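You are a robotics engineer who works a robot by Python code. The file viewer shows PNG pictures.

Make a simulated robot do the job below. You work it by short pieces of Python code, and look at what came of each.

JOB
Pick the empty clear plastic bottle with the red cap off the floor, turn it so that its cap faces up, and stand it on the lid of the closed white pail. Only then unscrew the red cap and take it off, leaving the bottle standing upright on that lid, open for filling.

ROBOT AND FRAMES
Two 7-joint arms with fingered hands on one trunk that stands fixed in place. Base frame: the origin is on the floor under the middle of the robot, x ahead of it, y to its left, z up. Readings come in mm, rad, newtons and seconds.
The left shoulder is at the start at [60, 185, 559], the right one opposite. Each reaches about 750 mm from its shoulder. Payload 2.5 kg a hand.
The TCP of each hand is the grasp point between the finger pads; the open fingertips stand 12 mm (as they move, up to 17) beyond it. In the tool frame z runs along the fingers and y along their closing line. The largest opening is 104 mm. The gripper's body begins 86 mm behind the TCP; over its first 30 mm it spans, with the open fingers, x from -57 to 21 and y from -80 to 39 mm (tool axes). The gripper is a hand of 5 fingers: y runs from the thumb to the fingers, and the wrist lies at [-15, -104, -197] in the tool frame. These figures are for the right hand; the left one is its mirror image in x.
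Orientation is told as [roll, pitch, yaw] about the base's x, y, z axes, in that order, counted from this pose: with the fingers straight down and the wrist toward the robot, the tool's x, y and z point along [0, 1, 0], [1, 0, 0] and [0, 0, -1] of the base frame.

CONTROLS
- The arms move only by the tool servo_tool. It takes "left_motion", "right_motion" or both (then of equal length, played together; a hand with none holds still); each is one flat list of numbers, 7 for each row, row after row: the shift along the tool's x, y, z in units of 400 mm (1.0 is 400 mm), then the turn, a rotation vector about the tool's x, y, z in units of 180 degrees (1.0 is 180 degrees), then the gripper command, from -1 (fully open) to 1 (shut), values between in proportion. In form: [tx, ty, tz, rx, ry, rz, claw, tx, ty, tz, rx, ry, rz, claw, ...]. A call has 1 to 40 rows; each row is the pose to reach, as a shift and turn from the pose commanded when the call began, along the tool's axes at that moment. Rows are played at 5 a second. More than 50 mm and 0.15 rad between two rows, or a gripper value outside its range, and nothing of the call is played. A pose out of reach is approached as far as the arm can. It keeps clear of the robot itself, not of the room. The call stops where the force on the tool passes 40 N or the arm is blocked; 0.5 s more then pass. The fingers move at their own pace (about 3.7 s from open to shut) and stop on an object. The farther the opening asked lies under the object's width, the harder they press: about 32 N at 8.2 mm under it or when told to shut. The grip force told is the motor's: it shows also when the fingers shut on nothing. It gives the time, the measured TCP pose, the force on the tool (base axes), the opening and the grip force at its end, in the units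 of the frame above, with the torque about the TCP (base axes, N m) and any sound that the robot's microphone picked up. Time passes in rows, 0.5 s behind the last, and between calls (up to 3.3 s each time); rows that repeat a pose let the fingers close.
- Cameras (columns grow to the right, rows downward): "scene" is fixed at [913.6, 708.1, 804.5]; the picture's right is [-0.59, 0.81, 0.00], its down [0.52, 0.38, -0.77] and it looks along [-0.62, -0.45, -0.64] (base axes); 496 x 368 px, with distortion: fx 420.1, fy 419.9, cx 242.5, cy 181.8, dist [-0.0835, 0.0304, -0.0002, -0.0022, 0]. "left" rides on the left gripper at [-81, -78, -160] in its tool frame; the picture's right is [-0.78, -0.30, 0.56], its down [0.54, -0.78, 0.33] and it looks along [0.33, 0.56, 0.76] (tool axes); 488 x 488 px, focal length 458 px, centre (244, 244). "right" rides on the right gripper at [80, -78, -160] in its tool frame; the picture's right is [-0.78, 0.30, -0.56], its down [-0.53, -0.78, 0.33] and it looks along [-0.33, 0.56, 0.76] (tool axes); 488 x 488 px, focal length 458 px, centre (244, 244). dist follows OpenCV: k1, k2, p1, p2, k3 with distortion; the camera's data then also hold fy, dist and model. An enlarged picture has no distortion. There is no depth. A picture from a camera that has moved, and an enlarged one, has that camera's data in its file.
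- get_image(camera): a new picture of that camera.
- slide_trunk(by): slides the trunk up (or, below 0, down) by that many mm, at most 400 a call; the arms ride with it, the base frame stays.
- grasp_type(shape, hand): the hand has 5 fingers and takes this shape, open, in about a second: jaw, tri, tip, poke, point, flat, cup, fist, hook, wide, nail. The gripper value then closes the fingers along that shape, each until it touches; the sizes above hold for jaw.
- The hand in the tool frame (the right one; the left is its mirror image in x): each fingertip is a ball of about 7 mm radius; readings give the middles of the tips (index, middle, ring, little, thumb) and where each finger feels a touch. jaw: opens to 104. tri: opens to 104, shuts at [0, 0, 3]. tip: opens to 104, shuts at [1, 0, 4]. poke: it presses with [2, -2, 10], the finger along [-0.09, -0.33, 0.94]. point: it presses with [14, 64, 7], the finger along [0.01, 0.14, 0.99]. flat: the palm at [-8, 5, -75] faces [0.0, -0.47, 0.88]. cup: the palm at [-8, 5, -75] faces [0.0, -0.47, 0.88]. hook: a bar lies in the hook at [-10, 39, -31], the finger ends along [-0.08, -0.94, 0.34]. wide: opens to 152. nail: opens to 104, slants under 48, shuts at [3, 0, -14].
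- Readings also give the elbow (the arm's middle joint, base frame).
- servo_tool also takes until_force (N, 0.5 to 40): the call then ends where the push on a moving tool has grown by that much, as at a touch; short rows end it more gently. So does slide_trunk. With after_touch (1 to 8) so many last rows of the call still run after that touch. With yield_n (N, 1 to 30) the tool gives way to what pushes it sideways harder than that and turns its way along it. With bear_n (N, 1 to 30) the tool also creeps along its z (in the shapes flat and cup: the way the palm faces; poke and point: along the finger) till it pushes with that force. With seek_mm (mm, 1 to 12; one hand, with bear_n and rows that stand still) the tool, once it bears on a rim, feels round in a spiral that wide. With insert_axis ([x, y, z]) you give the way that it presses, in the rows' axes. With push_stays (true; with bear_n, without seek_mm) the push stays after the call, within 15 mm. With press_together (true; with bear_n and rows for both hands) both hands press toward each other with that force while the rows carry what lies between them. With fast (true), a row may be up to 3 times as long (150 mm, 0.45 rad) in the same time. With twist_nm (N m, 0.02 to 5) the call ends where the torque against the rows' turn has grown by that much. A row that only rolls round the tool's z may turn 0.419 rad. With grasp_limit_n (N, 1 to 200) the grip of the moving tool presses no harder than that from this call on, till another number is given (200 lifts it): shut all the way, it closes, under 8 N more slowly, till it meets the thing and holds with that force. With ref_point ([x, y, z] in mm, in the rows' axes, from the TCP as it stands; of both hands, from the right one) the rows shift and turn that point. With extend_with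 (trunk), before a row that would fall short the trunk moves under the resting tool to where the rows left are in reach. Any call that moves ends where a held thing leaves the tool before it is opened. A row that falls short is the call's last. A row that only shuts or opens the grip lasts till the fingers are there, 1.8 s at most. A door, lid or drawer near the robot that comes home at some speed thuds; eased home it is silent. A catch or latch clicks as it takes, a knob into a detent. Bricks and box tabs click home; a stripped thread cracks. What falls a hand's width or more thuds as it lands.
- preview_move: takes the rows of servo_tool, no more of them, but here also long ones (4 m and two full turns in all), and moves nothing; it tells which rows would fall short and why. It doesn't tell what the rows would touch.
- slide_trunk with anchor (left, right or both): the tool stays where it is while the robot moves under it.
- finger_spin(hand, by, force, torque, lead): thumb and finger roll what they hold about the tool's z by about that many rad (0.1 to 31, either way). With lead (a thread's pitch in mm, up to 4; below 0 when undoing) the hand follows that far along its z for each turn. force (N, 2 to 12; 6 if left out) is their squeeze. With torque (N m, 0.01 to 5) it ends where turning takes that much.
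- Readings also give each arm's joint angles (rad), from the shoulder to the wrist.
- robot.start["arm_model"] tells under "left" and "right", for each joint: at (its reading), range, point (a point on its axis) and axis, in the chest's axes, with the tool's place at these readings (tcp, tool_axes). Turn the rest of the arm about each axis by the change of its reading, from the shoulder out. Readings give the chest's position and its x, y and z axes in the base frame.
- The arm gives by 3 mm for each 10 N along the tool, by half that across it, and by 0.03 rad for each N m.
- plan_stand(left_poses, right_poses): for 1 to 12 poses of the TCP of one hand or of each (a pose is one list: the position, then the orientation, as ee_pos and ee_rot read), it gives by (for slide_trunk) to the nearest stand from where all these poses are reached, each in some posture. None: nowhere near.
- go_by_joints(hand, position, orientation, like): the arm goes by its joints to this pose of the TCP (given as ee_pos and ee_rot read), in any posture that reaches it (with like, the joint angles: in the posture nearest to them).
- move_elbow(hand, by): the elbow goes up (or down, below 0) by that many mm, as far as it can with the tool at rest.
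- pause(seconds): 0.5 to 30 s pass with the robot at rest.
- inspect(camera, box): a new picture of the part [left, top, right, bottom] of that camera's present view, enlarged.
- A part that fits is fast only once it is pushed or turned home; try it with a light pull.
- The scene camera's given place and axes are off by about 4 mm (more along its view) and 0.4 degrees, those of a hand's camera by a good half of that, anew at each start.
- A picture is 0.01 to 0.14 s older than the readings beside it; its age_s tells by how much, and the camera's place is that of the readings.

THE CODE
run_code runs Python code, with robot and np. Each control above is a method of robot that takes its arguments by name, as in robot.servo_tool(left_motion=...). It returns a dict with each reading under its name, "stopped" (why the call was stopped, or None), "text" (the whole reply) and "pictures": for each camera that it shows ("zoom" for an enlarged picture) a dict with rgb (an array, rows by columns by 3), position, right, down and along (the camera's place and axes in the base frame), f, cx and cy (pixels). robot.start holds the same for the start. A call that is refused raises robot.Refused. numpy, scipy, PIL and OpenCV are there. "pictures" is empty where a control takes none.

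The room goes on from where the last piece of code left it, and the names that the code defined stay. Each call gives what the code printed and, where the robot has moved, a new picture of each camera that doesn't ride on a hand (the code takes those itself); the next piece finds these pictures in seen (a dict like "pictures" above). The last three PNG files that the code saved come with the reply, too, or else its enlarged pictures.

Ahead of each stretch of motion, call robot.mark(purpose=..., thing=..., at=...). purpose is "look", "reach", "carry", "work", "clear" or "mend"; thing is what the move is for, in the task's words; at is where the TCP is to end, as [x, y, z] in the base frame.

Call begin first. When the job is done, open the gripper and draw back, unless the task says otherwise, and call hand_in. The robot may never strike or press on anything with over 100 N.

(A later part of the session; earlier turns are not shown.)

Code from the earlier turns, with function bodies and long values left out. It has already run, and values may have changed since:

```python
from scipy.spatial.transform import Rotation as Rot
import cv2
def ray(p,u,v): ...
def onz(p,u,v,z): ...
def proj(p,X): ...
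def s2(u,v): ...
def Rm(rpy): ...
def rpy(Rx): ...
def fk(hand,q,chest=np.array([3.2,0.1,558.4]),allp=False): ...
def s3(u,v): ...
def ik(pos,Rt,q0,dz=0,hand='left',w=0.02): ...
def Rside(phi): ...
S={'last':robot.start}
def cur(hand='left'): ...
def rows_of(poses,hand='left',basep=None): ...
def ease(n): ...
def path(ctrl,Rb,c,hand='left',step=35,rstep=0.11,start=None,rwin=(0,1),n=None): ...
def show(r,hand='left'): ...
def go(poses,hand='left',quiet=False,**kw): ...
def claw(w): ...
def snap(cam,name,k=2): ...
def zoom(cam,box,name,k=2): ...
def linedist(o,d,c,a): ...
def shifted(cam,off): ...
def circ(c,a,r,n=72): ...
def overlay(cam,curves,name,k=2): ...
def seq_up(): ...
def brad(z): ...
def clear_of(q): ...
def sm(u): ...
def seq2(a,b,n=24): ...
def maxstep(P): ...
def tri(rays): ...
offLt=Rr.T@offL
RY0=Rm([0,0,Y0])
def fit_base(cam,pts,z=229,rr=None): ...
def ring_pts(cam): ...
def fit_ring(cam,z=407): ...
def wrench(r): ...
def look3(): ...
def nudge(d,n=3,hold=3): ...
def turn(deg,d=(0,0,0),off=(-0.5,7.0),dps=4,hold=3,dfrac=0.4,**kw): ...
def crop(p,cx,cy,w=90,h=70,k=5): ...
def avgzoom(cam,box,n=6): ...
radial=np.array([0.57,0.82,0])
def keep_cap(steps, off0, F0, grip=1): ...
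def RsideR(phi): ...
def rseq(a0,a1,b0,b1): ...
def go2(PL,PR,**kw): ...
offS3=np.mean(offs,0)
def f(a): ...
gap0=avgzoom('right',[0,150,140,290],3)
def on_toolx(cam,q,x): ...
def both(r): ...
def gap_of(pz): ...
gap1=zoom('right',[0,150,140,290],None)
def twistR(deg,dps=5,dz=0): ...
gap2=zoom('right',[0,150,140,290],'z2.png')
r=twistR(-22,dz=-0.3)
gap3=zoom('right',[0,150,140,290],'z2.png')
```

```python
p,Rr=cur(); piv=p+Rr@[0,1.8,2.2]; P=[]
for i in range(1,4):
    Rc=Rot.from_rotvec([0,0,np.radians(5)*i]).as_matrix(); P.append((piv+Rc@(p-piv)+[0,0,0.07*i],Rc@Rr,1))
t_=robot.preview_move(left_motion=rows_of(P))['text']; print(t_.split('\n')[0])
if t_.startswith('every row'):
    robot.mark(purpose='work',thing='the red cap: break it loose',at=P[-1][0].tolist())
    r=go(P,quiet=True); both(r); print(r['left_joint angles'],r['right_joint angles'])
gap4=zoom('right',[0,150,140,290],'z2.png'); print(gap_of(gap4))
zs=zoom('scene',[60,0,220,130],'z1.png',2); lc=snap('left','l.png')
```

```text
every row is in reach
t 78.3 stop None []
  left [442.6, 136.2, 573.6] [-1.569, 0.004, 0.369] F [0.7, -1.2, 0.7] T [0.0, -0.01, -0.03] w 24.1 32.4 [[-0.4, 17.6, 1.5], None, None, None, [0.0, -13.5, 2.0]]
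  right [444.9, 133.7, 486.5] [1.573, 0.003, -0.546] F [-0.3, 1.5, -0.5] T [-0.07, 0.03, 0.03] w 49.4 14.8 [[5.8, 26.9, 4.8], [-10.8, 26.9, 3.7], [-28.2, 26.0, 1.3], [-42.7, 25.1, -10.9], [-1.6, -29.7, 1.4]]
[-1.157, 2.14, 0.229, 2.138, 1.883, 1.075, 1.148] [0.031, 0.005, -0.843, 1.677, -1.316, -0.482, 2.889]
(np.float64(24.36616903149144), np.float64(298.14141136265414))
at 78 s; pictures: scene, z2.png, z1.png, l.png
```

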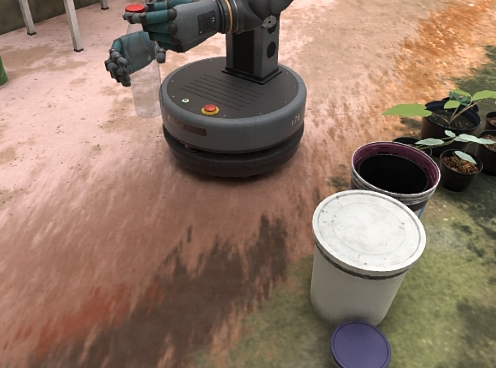

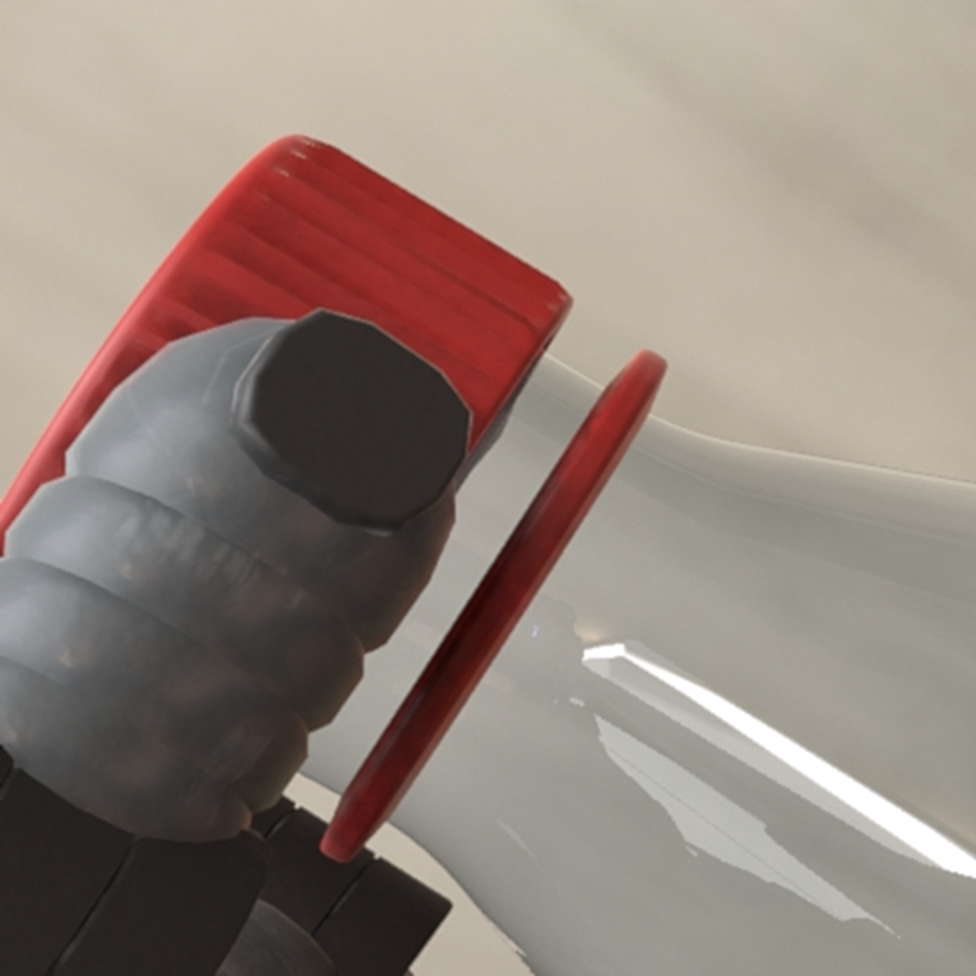

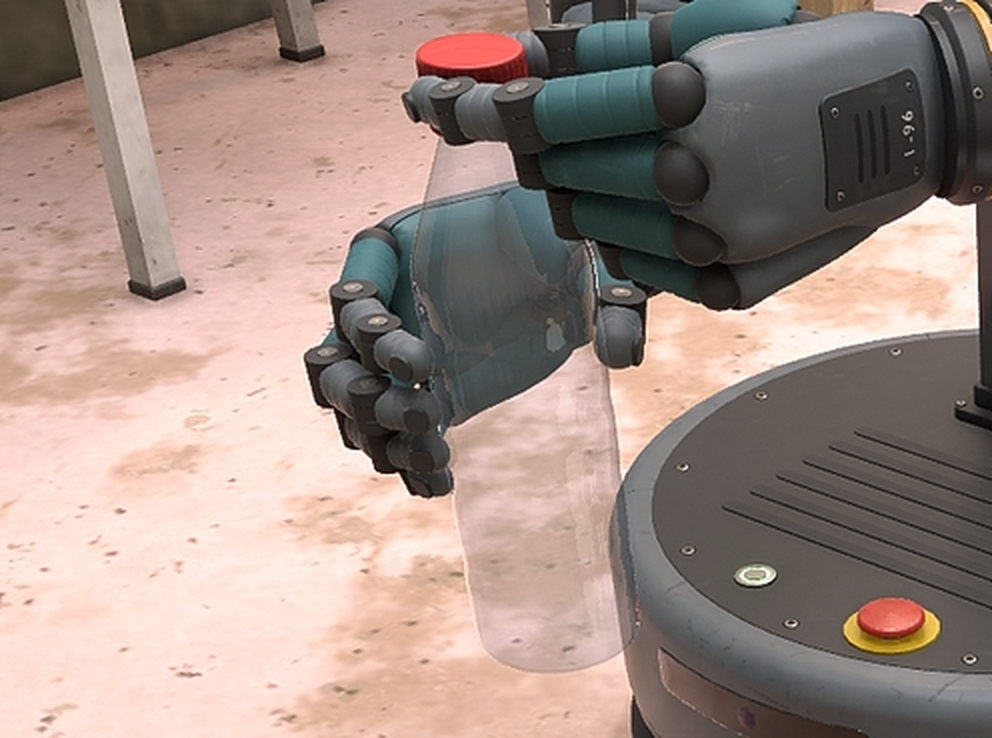

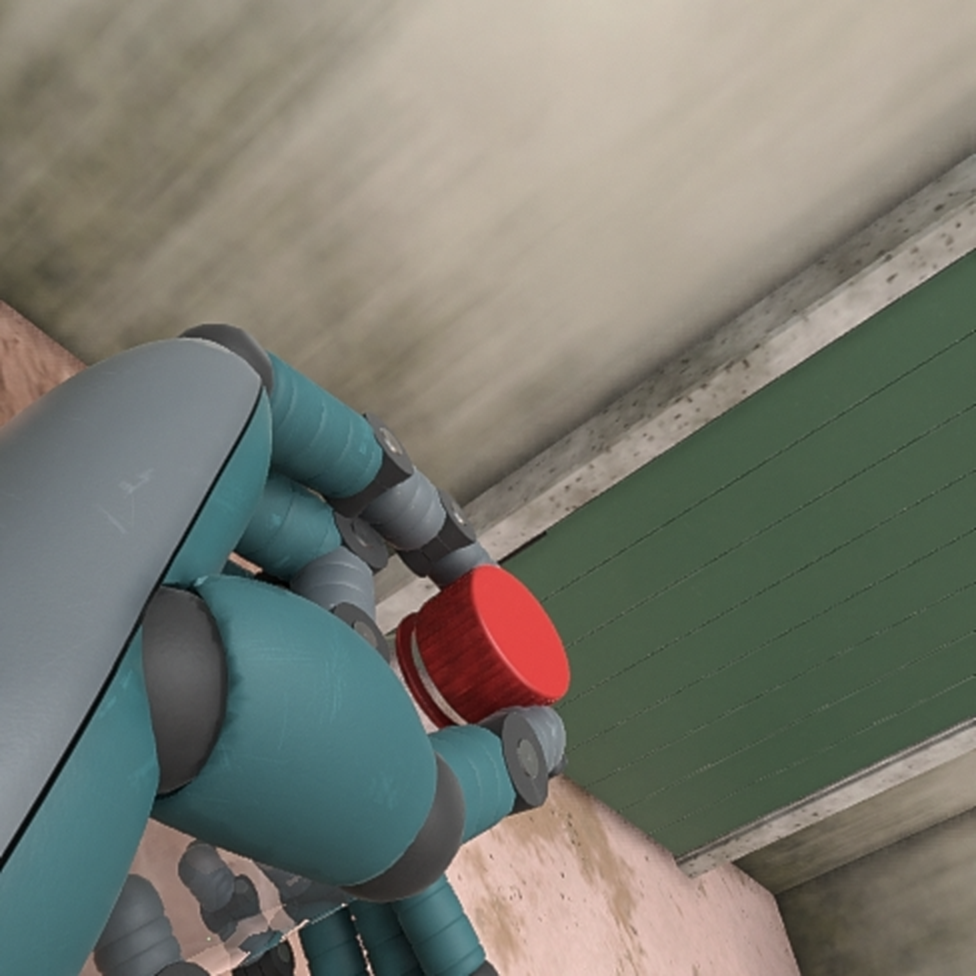

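```python
p,Rr=cur(); Kc=p+Rr@[-0.5,2.0,1.8]; print(Kc)
def back_ext(yaw0):
    e=[(Kc+[0,0,3],Rm([0,0,yaw0]),1),(Kc+[25,60,3],Rm([0,0,yaw0]),1),(np.array([440,330,550.]),Rm([0,0,yaw0/2]),1),(np.array([370,480,490.]),Rm([0,0,-0.35]),1)]
    return e+[(np.array([318,548,426.]),Rm([0,0,np.radians(y)]),1) for y in (-30,-10,10,30,50,70,90,110,130,150)]
for yaw0 in (0.0,0.37):
    P=path([p-Rr@[15,0,35],Kc+[0,20,60],Kc+[0,0,42]],Rm([0,0,yaw0]),claw(80),n=15)
    print(yaw0,maxstep(P),robot.preview_move(left_motion=rows_of(P+back_ext(yaw0)))['text'].split('\n')[0])
```

```text
[445.117 135.242 574.089]
0.0 0.1335018188065055 left hand would fall short: row 10, 11, 12, 13, 14, 15, 16, 17, 18, 25, 26, 27, 28, 29 (row 10: joint 2, 5 at its end (1 is at the shoulder); short by 4.0 mm and 0.07 rad; another posture of the arm reaches the last pose; with extend_with the robot looks for a place from which the rows are in reach)
0.37 0.13063396574717456 left hand would fall short: row 9, 10, 11, 12, 13, 14, 15, 16, 17, 18, 25, 26, 27, 28, 29 (row 9: joint 2, 5 at its end (1 is at the shoulder); short by 7.0 mm and 0.14 rad; another posture of the arm reaches the last pose; with extend_with the robot looks for a place from which the rows are in reach)
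at 78 s; pictures: scene
```

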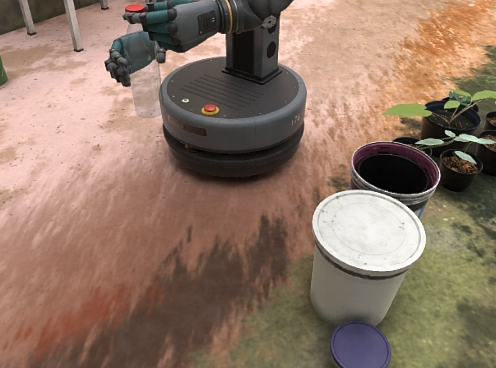

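```python
p,Rr=cur(); pr,Rq=cur('right'); Kt=Rq.T@(Kc-pr)
def mk(K3,yawm,phr,n=18):
    e0=rpy(Rr); pos=path([p-Rr@[5,0,45],K3+[0,50,75],K3+[0,0,42]],Rr,0,n=n); PL=[]
    for i,(q,_,_) in enumerate(pos):
        t=(i+1)/n; PL.append((q,Rm([e0[0]*(1-sm((t-0.1)/0.9)),0,e0[2]+(yawm-e0[2])*sm(t/0.4)]),claw(80)))
    Rn=RsideR(np.radians(phr))
    PR=[(pr,Rq,1)]*2+path([K3-Rn@Kt],Rn,1,hand='right',n=n-6); PR+=[PR[-1]]*4
    return PL,PR
for K3,yawm,phr in (([445,140,519],0.0,75),([450,160,510],-0.15,75)):
    K3=np.array(K3,float); PL,PR=mk(K3,yawm,phr)
    e=[(K3+[0,0,3],Rm([0,0,yawm]),1),(K3+[20,70,3],Rm([0,0,yawm]),1),(np.array([440,330,520.]),Rm([0,0,yawm]),1),(np.array([370,480,490.]),Rm([0,0,-0.35]),1)]+[(np.array([318,548,426.]),Rm([0,0,np.radians(y)]),1) for y in (-30,-10,10,30,50,70,90,110,130,150)]
    print(maxstep(PL),[l for l in robot.preview_move(left_motion=rows_of(PL+e),right_motion=rows_of(PR+[PR[-1]]*len(e),'right'))['text'].split('\n') if 'fingertips' not in l])
```

```text
0.12079541284921545 ["right hand would fall short: row 9, 10, 11 (row 9: the arm would meet the robot's body; short by 7.0 mm and 0.035 rad; another posture of the arm reaches the last pose; with extend_with the robot looks for a place from which the rows are in reach)"]
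0.12443076186648311 ['left hand would fall short: row 15, 16, 17, 18, 19, 20, 21 (row 15: joint 2 at its end (1 is at the shoulder); short by 5.0 mm and 0.105 rad; another posture of the arm reaches the last pose; with extend_with the robot looks for a place from which the rows are in reach)', 'right hand would fall short: row 7, 8, 9, 10, 11, 12, 13, 14, 15, 16, 17, 18, 19, 20, 21, 22, 23, 24, 25, 26, 27, 28, 29, 30, 31, 32 (row 7: joint 7 at its end (1 is at the shoulder); short by 3.0 mm and 0.017 rad; another posture of the arm reaches the last pose; with extend_with the robot looks for a place from which the rows are in reach)']
at 78 s; pictures: scene
```

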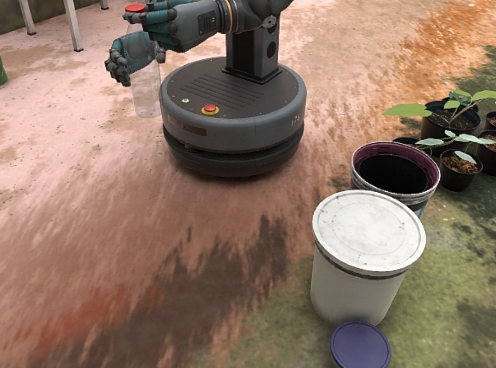

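```python
ok=None
for K3,yawm,phr in (([445,135,522],0.05,58.7),([445,130,522],0.05,50),([445,135,522],0.05,88)):
    K3=np.array(K3,float); PL,PR=mk(K3,yawm,phr)
    if phr>80:
        Rn=RsideR(np.radians(phr)); PR=[(pr,Rq,1)]*2+path([K3-Rn@Kt],Rn,1,hand='right',n=12,rwin=(0,0.4)); PR+=[PR[-1]]*4
    e=[(K3+[0,0,3],Rm([0,0,yawm]),1),(K3+[35,60,3],Rm([0,0,yawm]),1),(np.array([440,330,520.]),Rm([0,0,yawm]),1),(np.array([370,480,490.]),Rm([0,0,-0.35]),1)]+[(np.array([318,548,426.]),Rm([0,0,np.radians(y)]),1) for y in (-30,-10,10,30,50,70,90,110,130,150)]
    t_=robot.preview_move(left_motion=rows_of(PL+e),right_motion=rows_of(PR+[PR[-1]]*len(e),'right'))['text']
    print(phr,[l for l in t_.split('\n') if 'fingertips' not in l])
    if t_.startswith('every row'): ok=(K3,yawm,phr); break
hp3=np.array([[0,36,3],[0,-36,2],[10,2,-35],[10,27,-37],[25,19,-42],[40,10,-50],[8,5,-75]])
def clr(a,b,c_,d):
    k=c_+d@Kt; W=hp3@b.T+a-k; rr=np.hypot(W[:,0],W[:,1])-brad(W[:,2]+422); return round(float(np.hypot(np.maximum(rr,0),np.maximum(W[:,2]-8,0)).min()-8))
print([clr(a,b,c_,d) for (a,b,_),(c_,d,_) in zip(PL,PR)])
```

```text
58.7 ['right hand would fall short: row 7, 8, 9, 10, 11, 12, 13, 14, 15, 16, 17, 18, 19, 20, 21, 22, 23, 24, 25, 26, 27, 28, 29, 30, 31, 32 (row 7: joint 7 at its end (1 is at the shoulder); short by 4.0 mm and 0.0 rad; another posture of the arm reaches the last pose; with extend_with the robot looks for a place from which the rows are in reach)']
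50 ['right hand would fall short: row 7, 8, 9, 10, 11, 12, 13, 14, 15, 16, 17, 18, 19, 20, 21, 22, 23, 24, 25, 26, 27, 28, 29, 30, 31, 32 (row 7: joint 7 at its end (1 is at the shoulder); short by 4.0 mm and 0.017 rad; another posture of the arm reaches the last pose; with extend_with the robot looks for a place from which the rows are in reach)']
88 ['every row is in reach']
[9, 9, 9, 10, 11, 14, 20, 28, 34, 35, 36, 36, 36, 36, 34, 32, 30, 29]
at 78 s; pictures: scene
```

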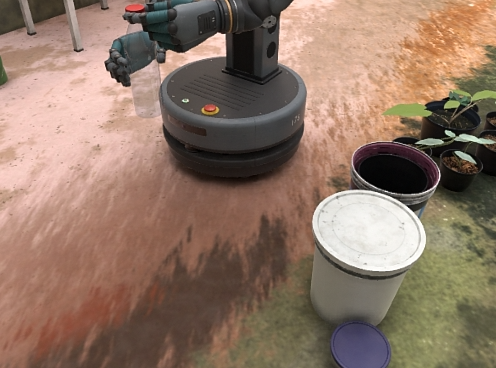

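```python
K3,yawm,phr=ok
robot.mark(purpose='reach',thing='the red cap, from above',at=(K3+[0,0,4]).tolist())
r=robot.servo_tool(left_motion=[0,0,0,0,0,0,claw(54)]); S['last']=r; print(r['left_grip_width'])
r=go2(PL,PR); both(r); print(r['left_joint angles'],r['right_joint angles'])
if r['stopped'] is None:
    r=robot.grasp_type(shape='tri',hand='left'); S['last']=r; both(r)
rc=snap('right','r.png'); lc=snap('left','l.png'); zs=zoom('scene',[60,0,220,150],'z1.png',3)
gap5=zoom('right',[0,150,140,290],None); print(gap_of(gap5))
```

```text
54.2
t 83.8 stop None []
  left [444.9, 134.2, 563.8] [0.006, -0.005, 0.052] F [0.6, -0.1, 1.0] T [-0.01, 0.02, 0.0] w 78.8 0.0 None
  right [447.6, 134.5, 433.7] [1.571, -0.004, -0.036] F [0.4, -0.6, -0.4] T [0.01, -0.01, -0.01] w 49.5 15.0 [[6.0, 27.1, 4.9], [-10.9, 26.5, 3.8], [-28.3, 26.8, 1.0], [-41.7, 25.9, -11.4], [0.3, -28.7, 2.0]]
[-0.714, 2.531, 0.681, 2.162, 1.236, -0.881, 1.641] [0.236, 0.162, -0.757, 1.367, -0.688, 0.241, 2.522]
t 84.7 stop None []
  left [444.7, 134.1, 564.2] [0.003, -0.005, 0.05] F [-0.1, 0.3, -0.1] T [-0.02, 0.0, 0.02] w 101.4 0.0 None
  right [447.5, 134.7, 433.8] [1.571, -0.004, -0.036] F [0.7, -0.7, -0.4] T [-0.01, 0.02, 0.0] w 49.5 14.4 [[6.2, 26.6, 3.8], [-10.7, 27.3, 3.9], [-27.6, 26.9, 0.7], [-41.5, 24.6, -10.5], [-0.8, -27.9, 2.5]]
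(np.float64(7.148360904834876), np.float64(297.5944817062343))
at 85 s; pictures: scene, r.png, l.png, z1.png
```

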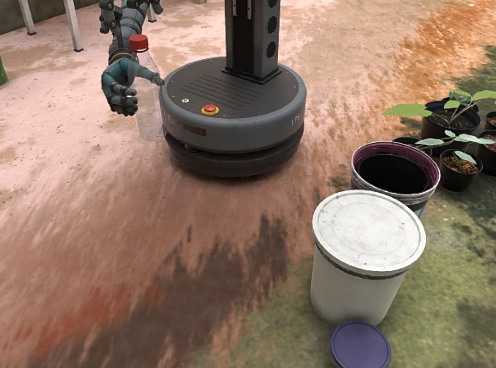

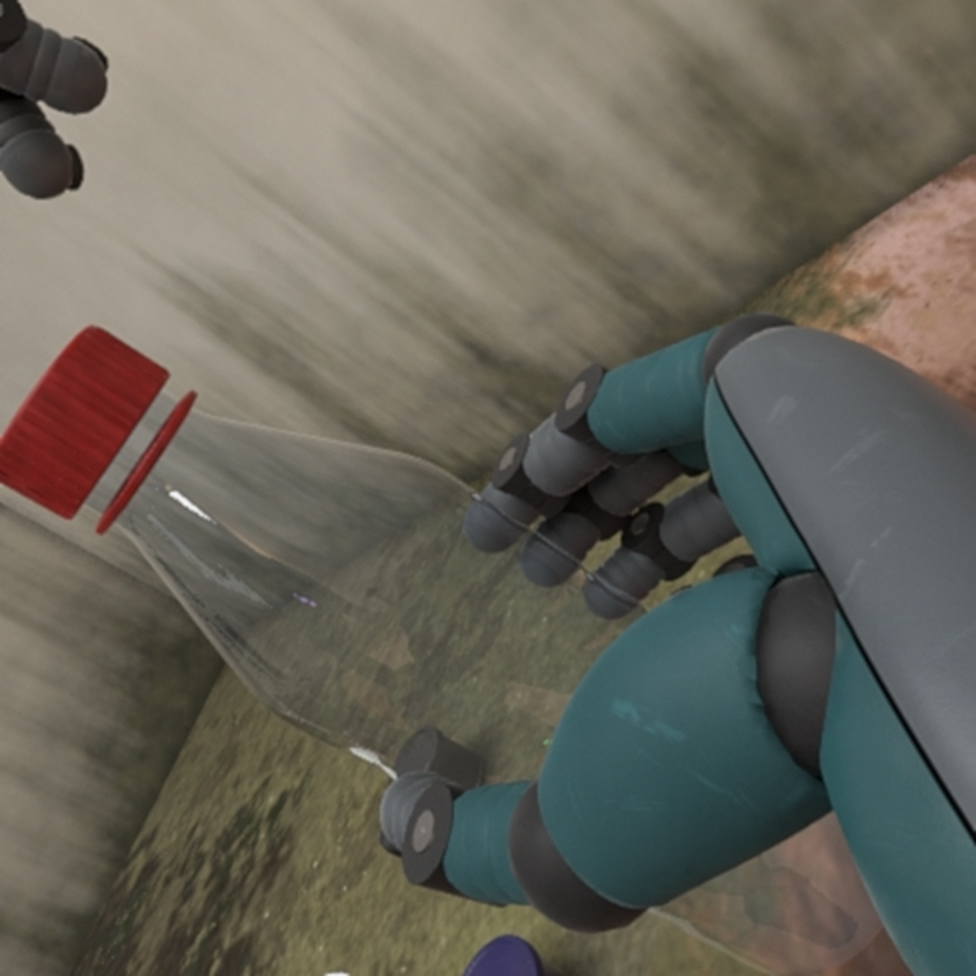

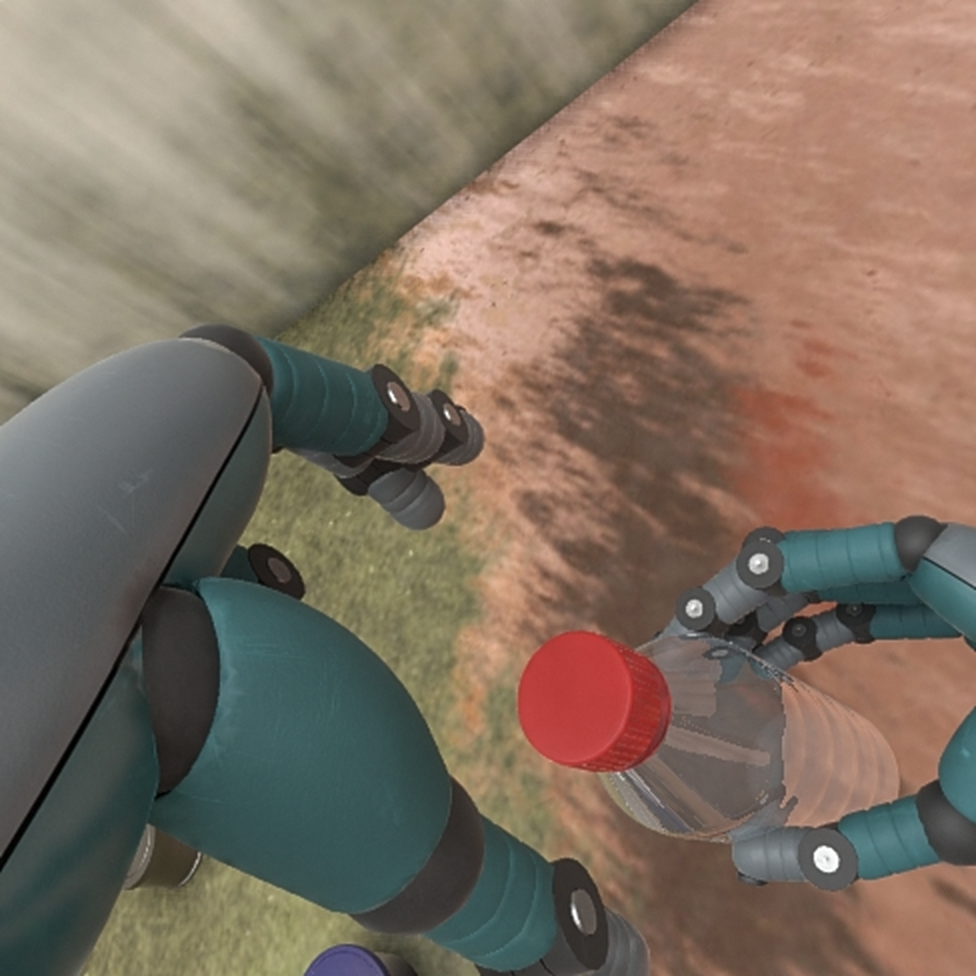

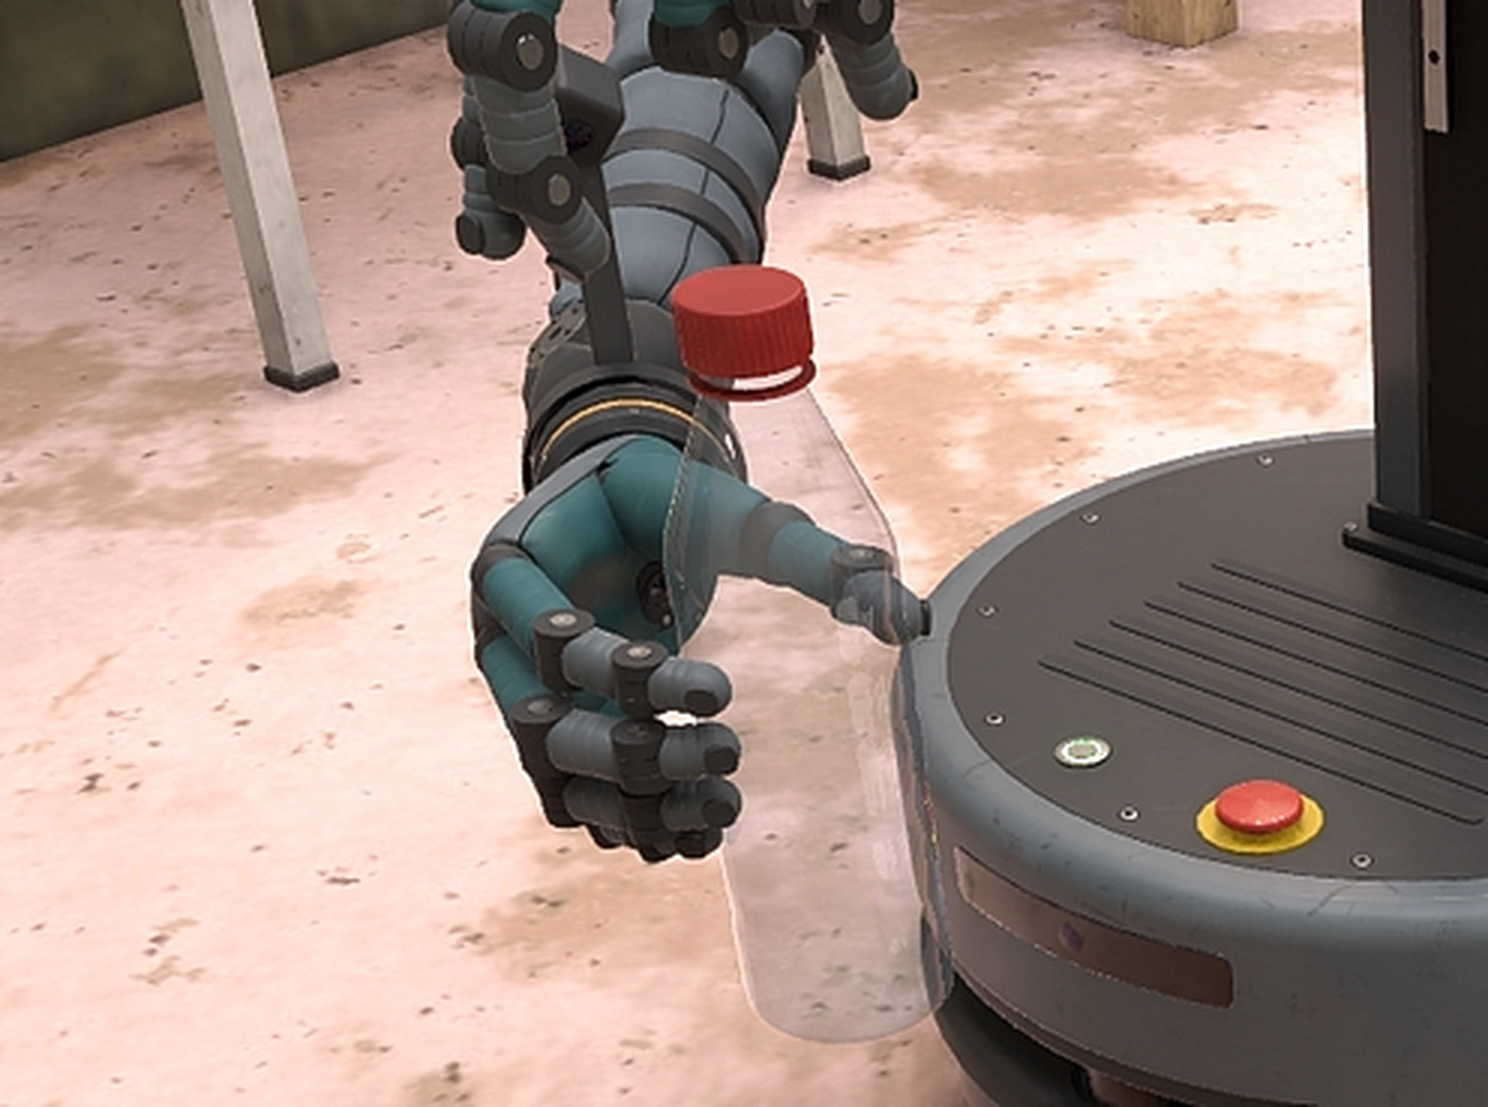

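```python
p,Rr=cur()
X,res=tri([ray(shifted(lc,Rr@offLt),*s2(576,698)),ray(shifted(zs,offS3),*s3(739,289))]); print(X,res)
pr,Rq=cur('right'); print(pr+Rq@Kt)
Ct=np.array([X[0],X[1],X[2]])
Rt=Rm([0,0,0.05])
tg=Ct+[0,0,-3.5]-Rt@[-0.3,2.0,0]; print(tg)
if np.linalg.norm(tg-[444.5,133.5,526.5])<4:
    robot.mark(purpose='reach',thing='the red cap, from above',at=tg.tolist())
    r=go(path([tg+[0,0,15],tg],Rt,claw(44),n=8),quiet=True); both(r)
    r=robot.servo_tool(left_motion=[0,0,0,0,0,0,1],grasp_limit_n=22); S['last']=r; both(r)
rc=snap('right','r.png'); lc=snap('left','l.png'); zs=zoom('scene',[60,0,220,150],'z1.png',3)
```

```text
[446.312 136.688 531.222] [0.7, 0.7]
[446.33  136.349 521.379]
[444.299 136.887 527.722]
t 86.7 stop None []
  left [446.2, 137.7, 526.1] [-0.001, 0.003, 0.049] F [-0.2, 0.1, -0.3] T [0.01, 0.01, -0.01] w 43.5 0.0 None
  right [447.5, 134.7, 433.8] [1.571, -0.004, -0.036] F [-0.1, 0.3, -0.1] T [0.01, 0.0, 0.02] w 49.5 15.1 [[6.3, 26.6, 4.8], [-11.5, 26.7, 3.6], [-28.4, 26.9, 1.4], [-42.2, 26.2, -10.4], [0.6, -29.2, 2.4]]
t 88.4 stop None []
  left [446.0, 137.7, 526.0] [0.0, 0.002, 0.049] F [-0.19, -0.22, -0.03] T [-0.02, -0.02, 0.02] w 25.3 16.1 [[-7.5, 14.2, 3.9], [7.0, 13.6, 3.2], None, None, [-0.3, -16.6, 3.7]]
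  right [447.7, 134.9, 434.0] [1.571, -0.002, -0.036] F [0.35, 0.06, -0.21] T [-0.04, 0.04, 0.0] w 49.5 15.4 [[6.0, 27.1, 3.6], [-10.0, 26.6, 4.4], [-27.9, 26.4, 0.6], [-42.5, 25.0, -10.7], [0.0, -28.5, 1.9]]
at 88 s; pictures: scene, r.png, l.png, z1.png
```

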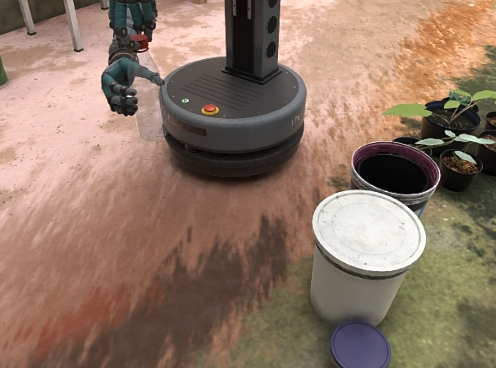

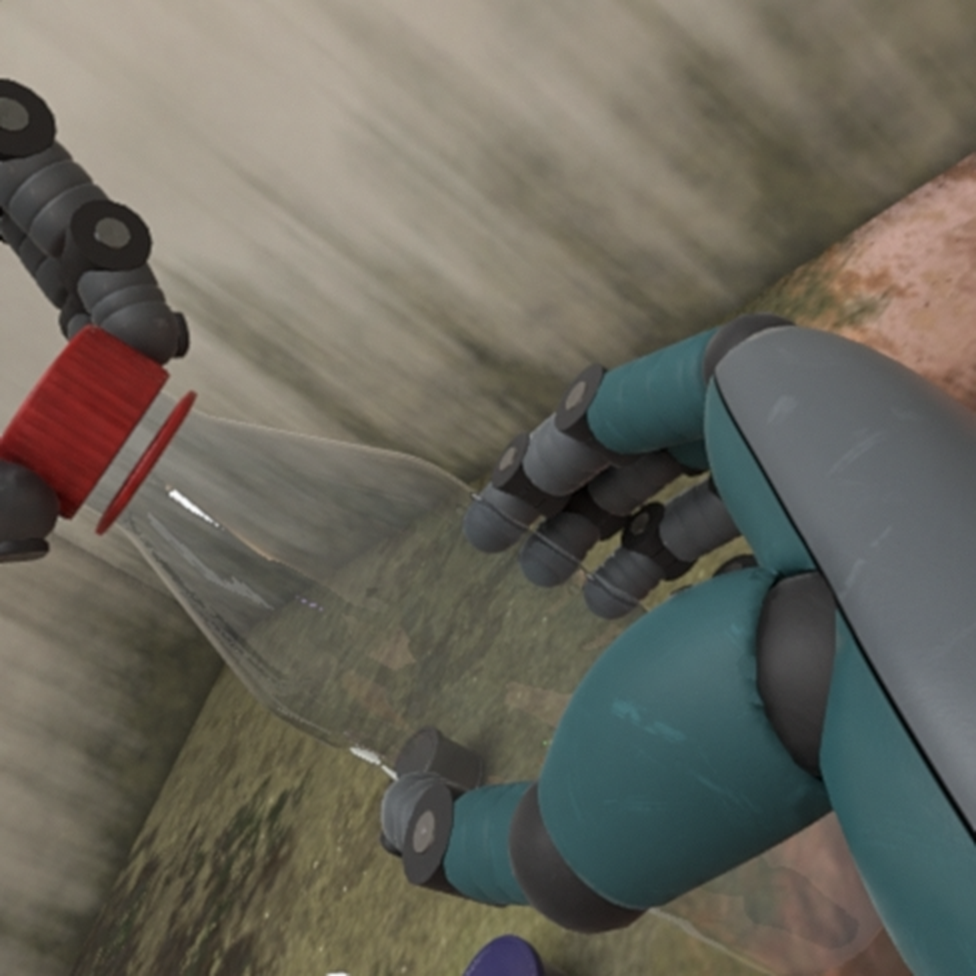

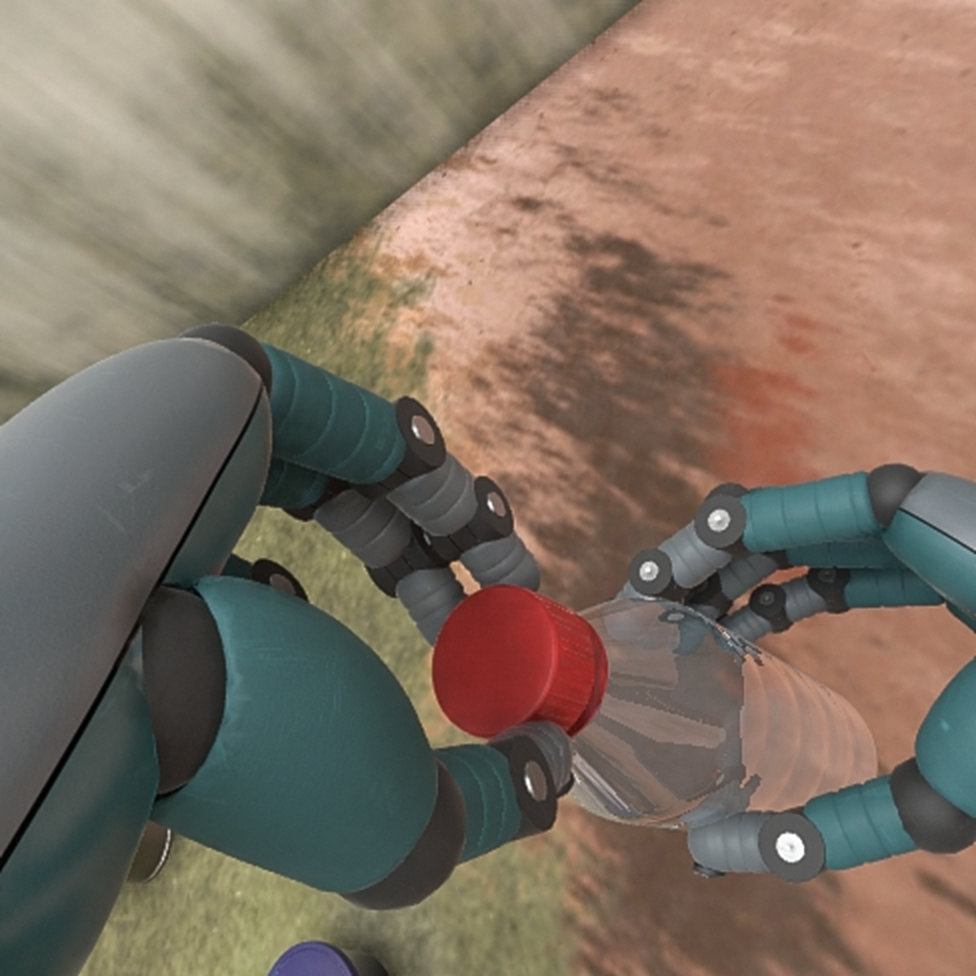

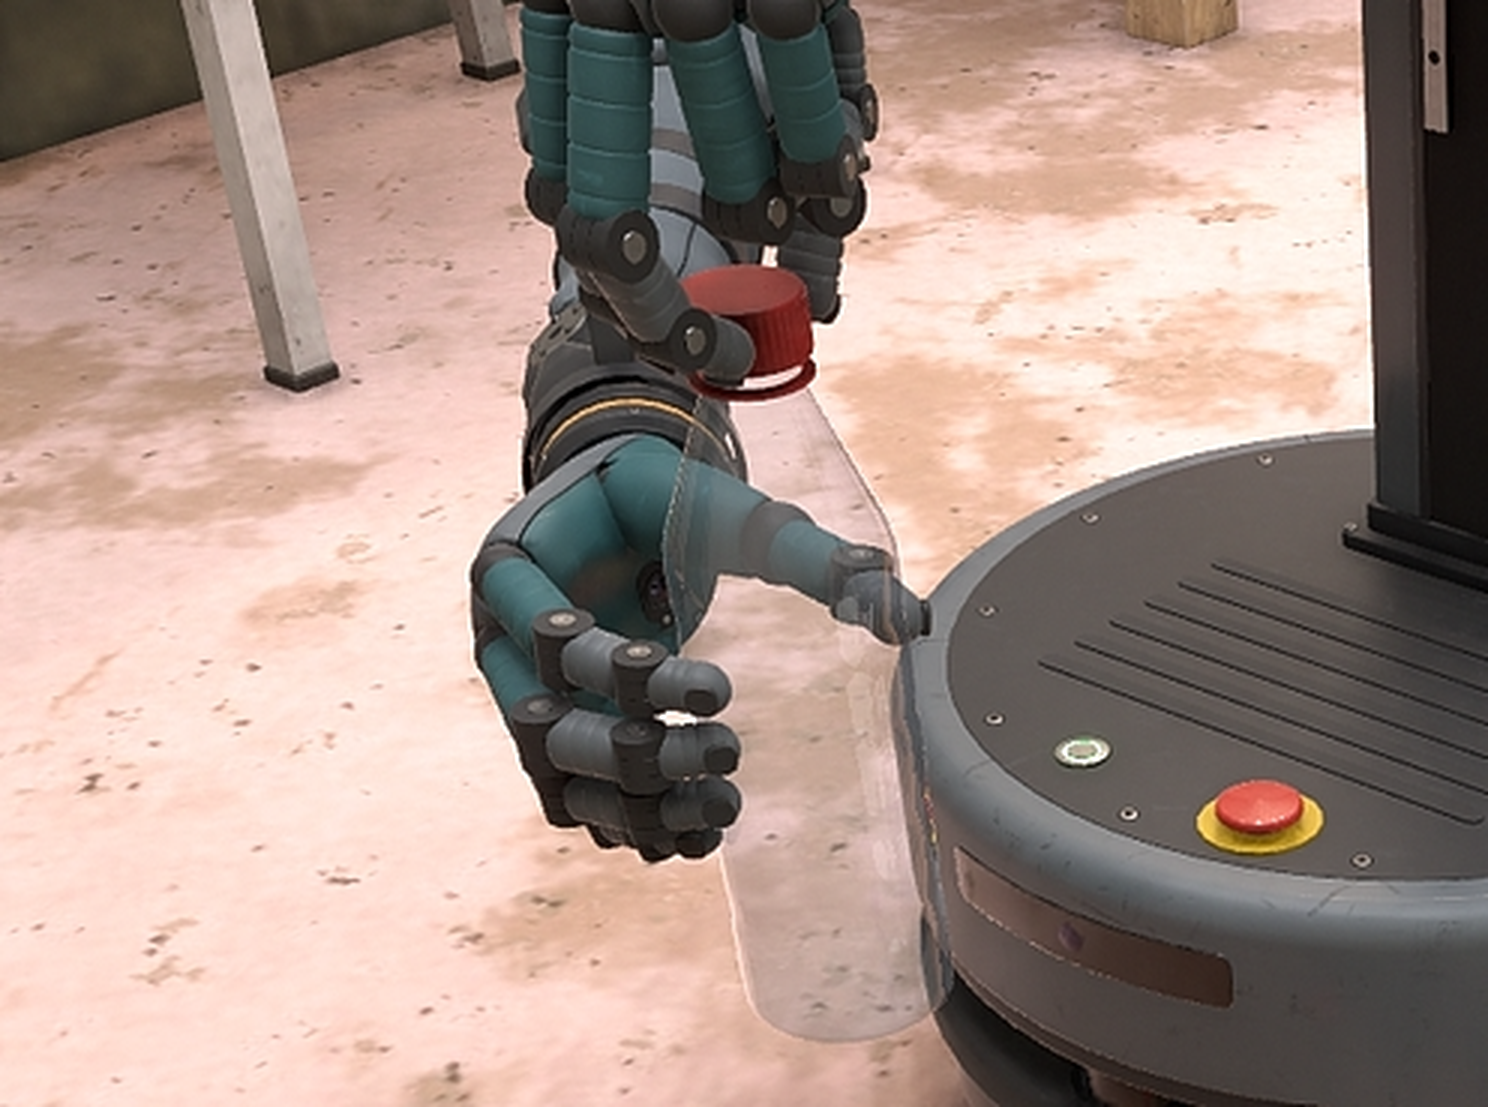

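```python
robot.mark(purpose='clear',thing='the body of the bottle',at=cur('right')[0].tolist())
r=robot.servo_tool(right_motion=[0,0,0,0,0,0,claw(58),0,0,0,0,0,0,claw(92)]); S['last']=r; both(r)
g=gap_of(zoom('right',[0,150,140,290],None)); print(g)
rc=snap('right','r.png')
if 6.5<g[0]<8 and not any(r.get('right_touch') or []):
    p,Rr=cur(); pr,Rq=cur('right'); n=26
    B2=np.array([319,549,426.])
    PL=path([p+[3,130,0],[440,380,530],[335,530,520],B2+[0,0,22]],RY0,1,n=n,rwin=(0.35,1))
    PR=path([pr+[0,-110,15]],Rq,claw(92),hand='right',n=9); PR+=[PR[-1]]*(n-9)
    t_=robot.preview_move(left_motion=rows_of(PL),right_motion=rows_of(PR,'right'))['text']; print(t_.split('\n')[0])
    if t_.startswith('every row'):
        robot.mark(purpose='carry',thing='the bottle, cap up, back onto the lid of the white pail',at=B2.tolist())
        r=go2(PL,PR); both(r); print([l for l in r['text'].split('\n') if 'joint' in l])
        lc=snap('left','l.png'); zs=zoom('scene',[330,100,420,240],'z1.png',3)
```

```text
t 89.8 stop None []
  left [446.2, 137.8, 526.2] [0.0, 0.002, 0.049] F [-0.36, -0.34, -0.05] T [0.03, 0.03, -0.01] w 23.6 16.4 [[-7.0, 14.1, 4.5], [6.6, 13.4, 2.9], None, None, [0.2, -15.7, 3.3]]
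  right [447.5, 134.7, 433.7] [1.571, -0.004, -0.036] F [-0.1, 0.06, 0.07] T [-0.02, 0.0, -0.02] w 92.9 0.0 None
(np.float64(6.976390730820853), np.float64(304.96019424656635))
every row is in reach
t 95.4 stop None []
  left [317.6, 550.0, 449.0] [-0.001, 0.003, -0.519] F [-0.7, -1.2, -0.3] T [-0.01, 0.0, -0.02] w 21.5 21.8 [[-7.6, 14.0, 4.1], [7.2, 12.9, 2.5], None, None, [-0.1, -15.4, 3.1]]
  right [447.4, 25.0, 449.1] [1.571, -0.004, -0.036] F [-0.8, -0.3, 0.4] T [-0.01, 0.01, 0.01] w 93.0 0.0 None
['left_joint angles: [-0.304, 1.175, 0.642, 1.094, 1.695, -1.424, -1.223]', 'right_joint angles: [0.19, 0.483, -0.674, 1.55, -0.606, 0.346, 2.649]', "left joints allow a turn about the tool's z of: [0.349, -3.84]", "right joints allow a turn about the tool's z of: [1.047, -1.222]"]
at 95 s; pictures: scene, r.png, l.png, z1.png
```

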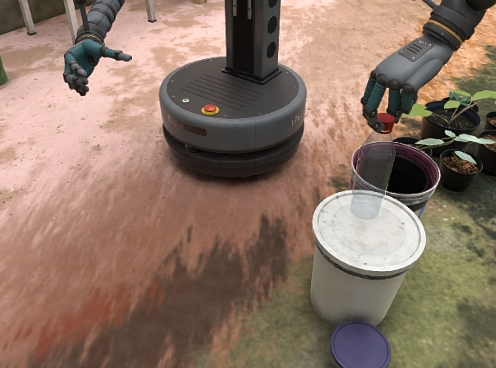

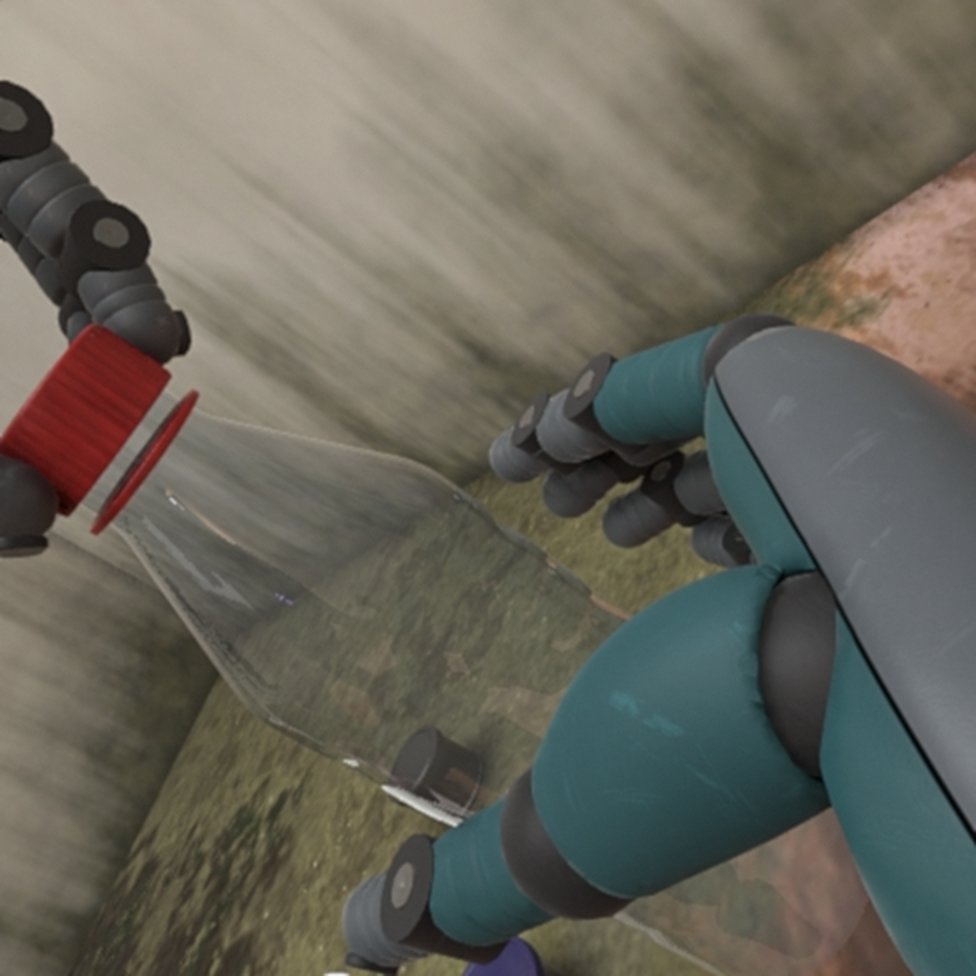

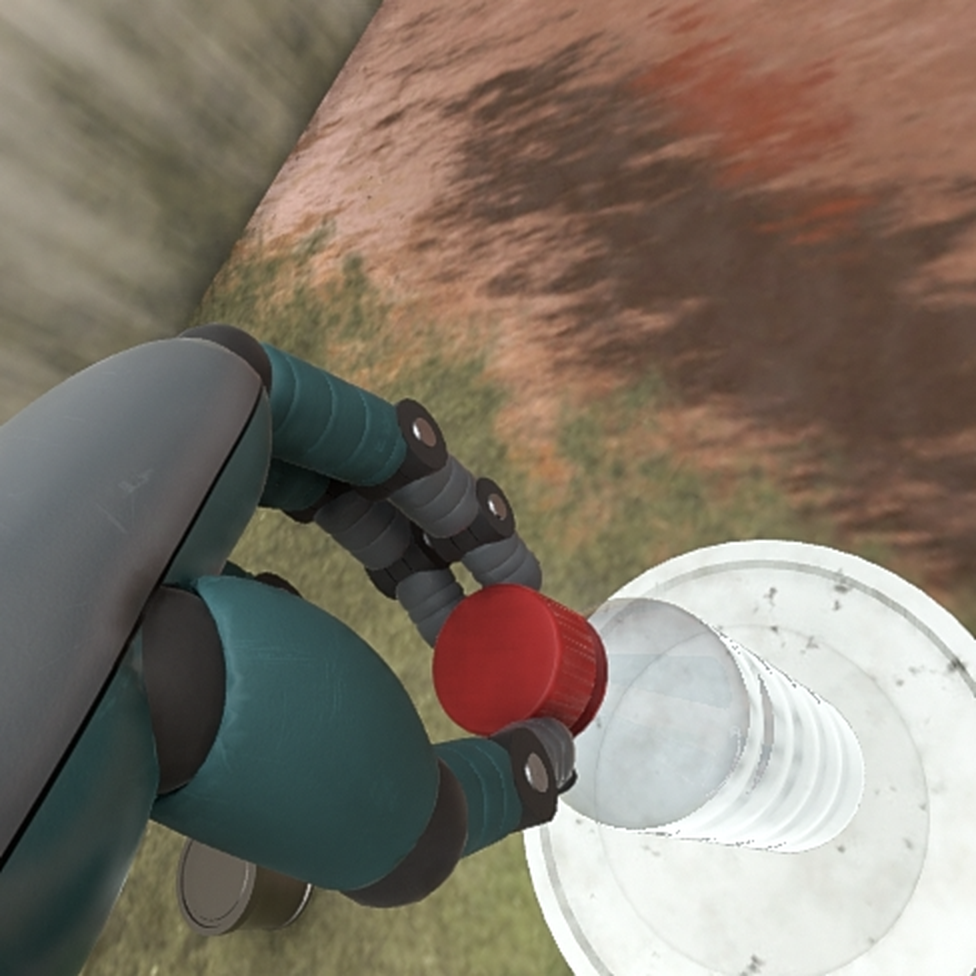

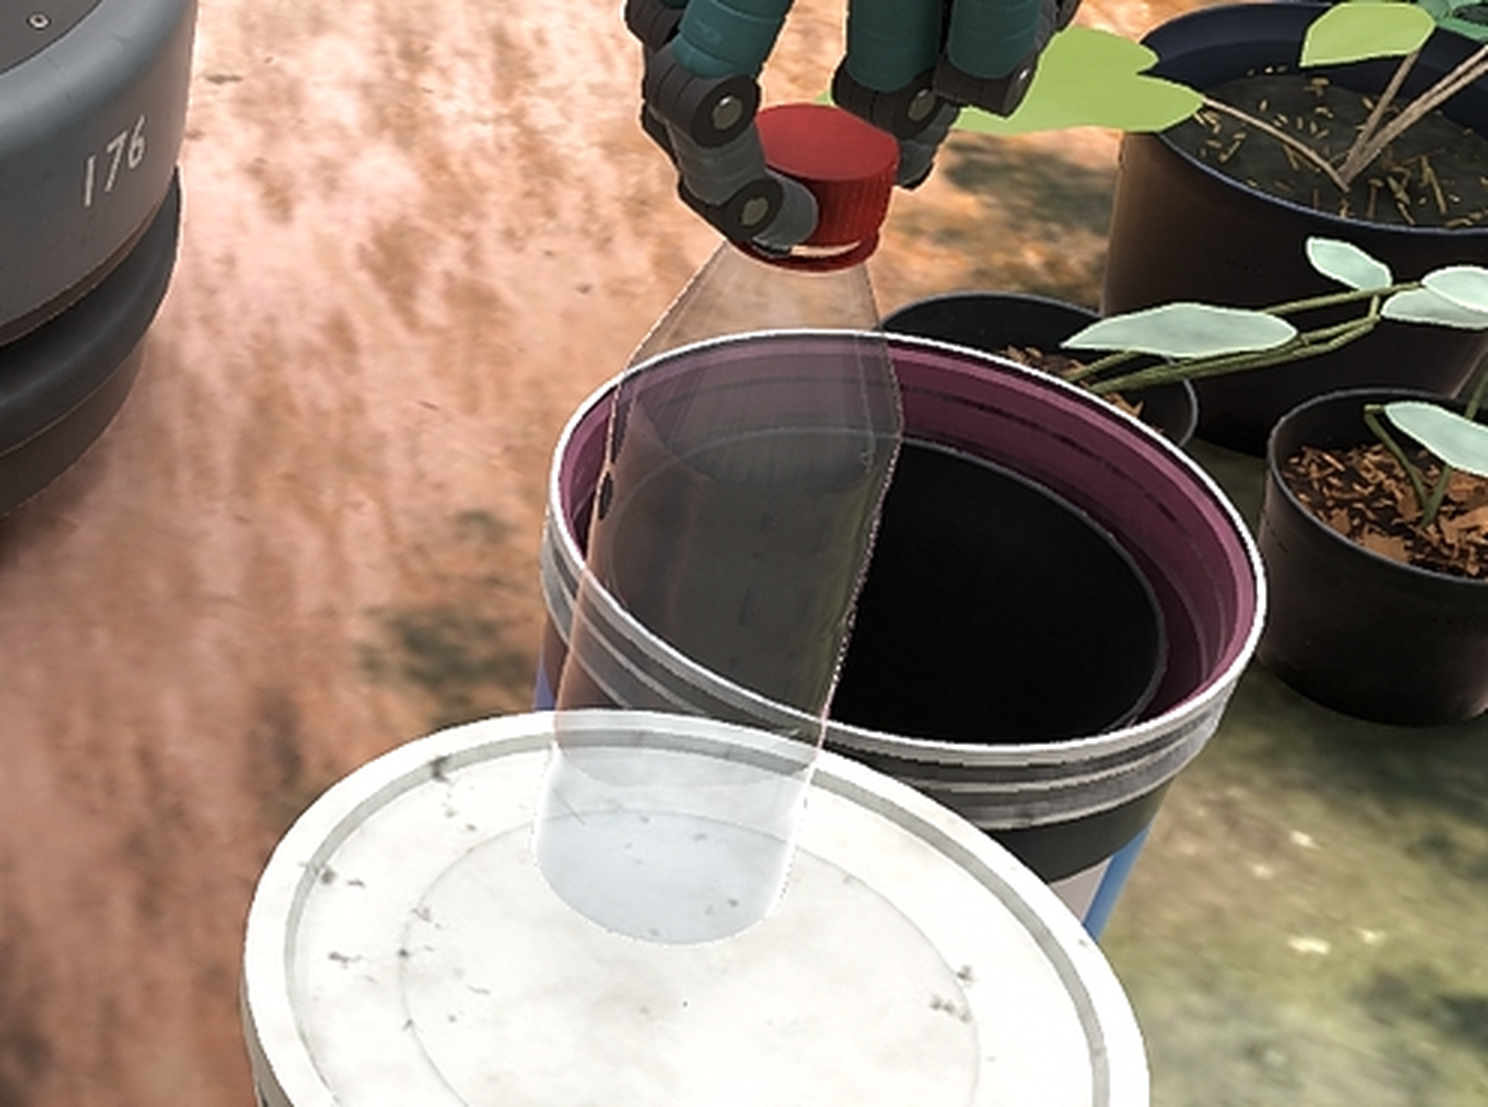

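```python
p,Rr=cur()
aa=np.array([-0.010,-0.018,1]); v=np.cross(aa/np.linalg.norm(aa),[0,0,1]); Rv=Rot.from_rotvec(v).as_matrix()@Rr
tg=np.array([319,549.5,431.])
P=path([tg],Rv,1,n=4)+[(tg-[0,0,1.5*i],Rv,1) for i in range(1,10)]
r=go(P,quiet=True,until_force=3); wrench(r)
robot.mark(purpose='work',thing='the red cap: press the bottle on the lid and unscrew',at=(cur()[0]).tolist())
r=nudge(np.array([0,0,-7.5])-11*(0.17*np.array([0.866,-0.5,0])+0.08*radial),n=4)
za,zb_,lc=look3()
```

```text
t 98.0 stop stopped in row 11 (left hand): the force on the tool changed by as much as was asked; the commanded pose now lies on the row's line, as far along as the tool got pos [320.5, 550.5, 427.9] rot [-0.024, 0.003, -0.521] F [ 0.  -0.9  1.1] T [-0.01  0.01  0.02] cop None w 21.1 22.1
   tips [[-7.9, 18.0, 4.3], [10.4, 17.2, 3.2], [-0.8, -20.0, 3.2]] touch [[-6.7, 14.3, 4.0], [6.7, 13.4, 2.2], None, None, [-0.6, -15.5, 2.5]] []
t 99.3 stop None pos [318.7, 549.3, 424.1] rot [-0.02, -0.002, -0.521] F [-0.67 -0.61 11.57] T [ 0.01 -0.04 -0.02] cop [14.871 11.256] w 21.4 22.9
   tips [[-7.9, 18.0, 4.3], [10.4, 16.0, 3.1], [0.0, -20.5, 3.2]] touch [[-6.7, 14.1, 3.6], [7.4, 13.8, 3.7], None, None, [-0.2, -15.3, 2.5]] []
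at 99 s; pictures: scene, z1.png, z2.png, l.png
```

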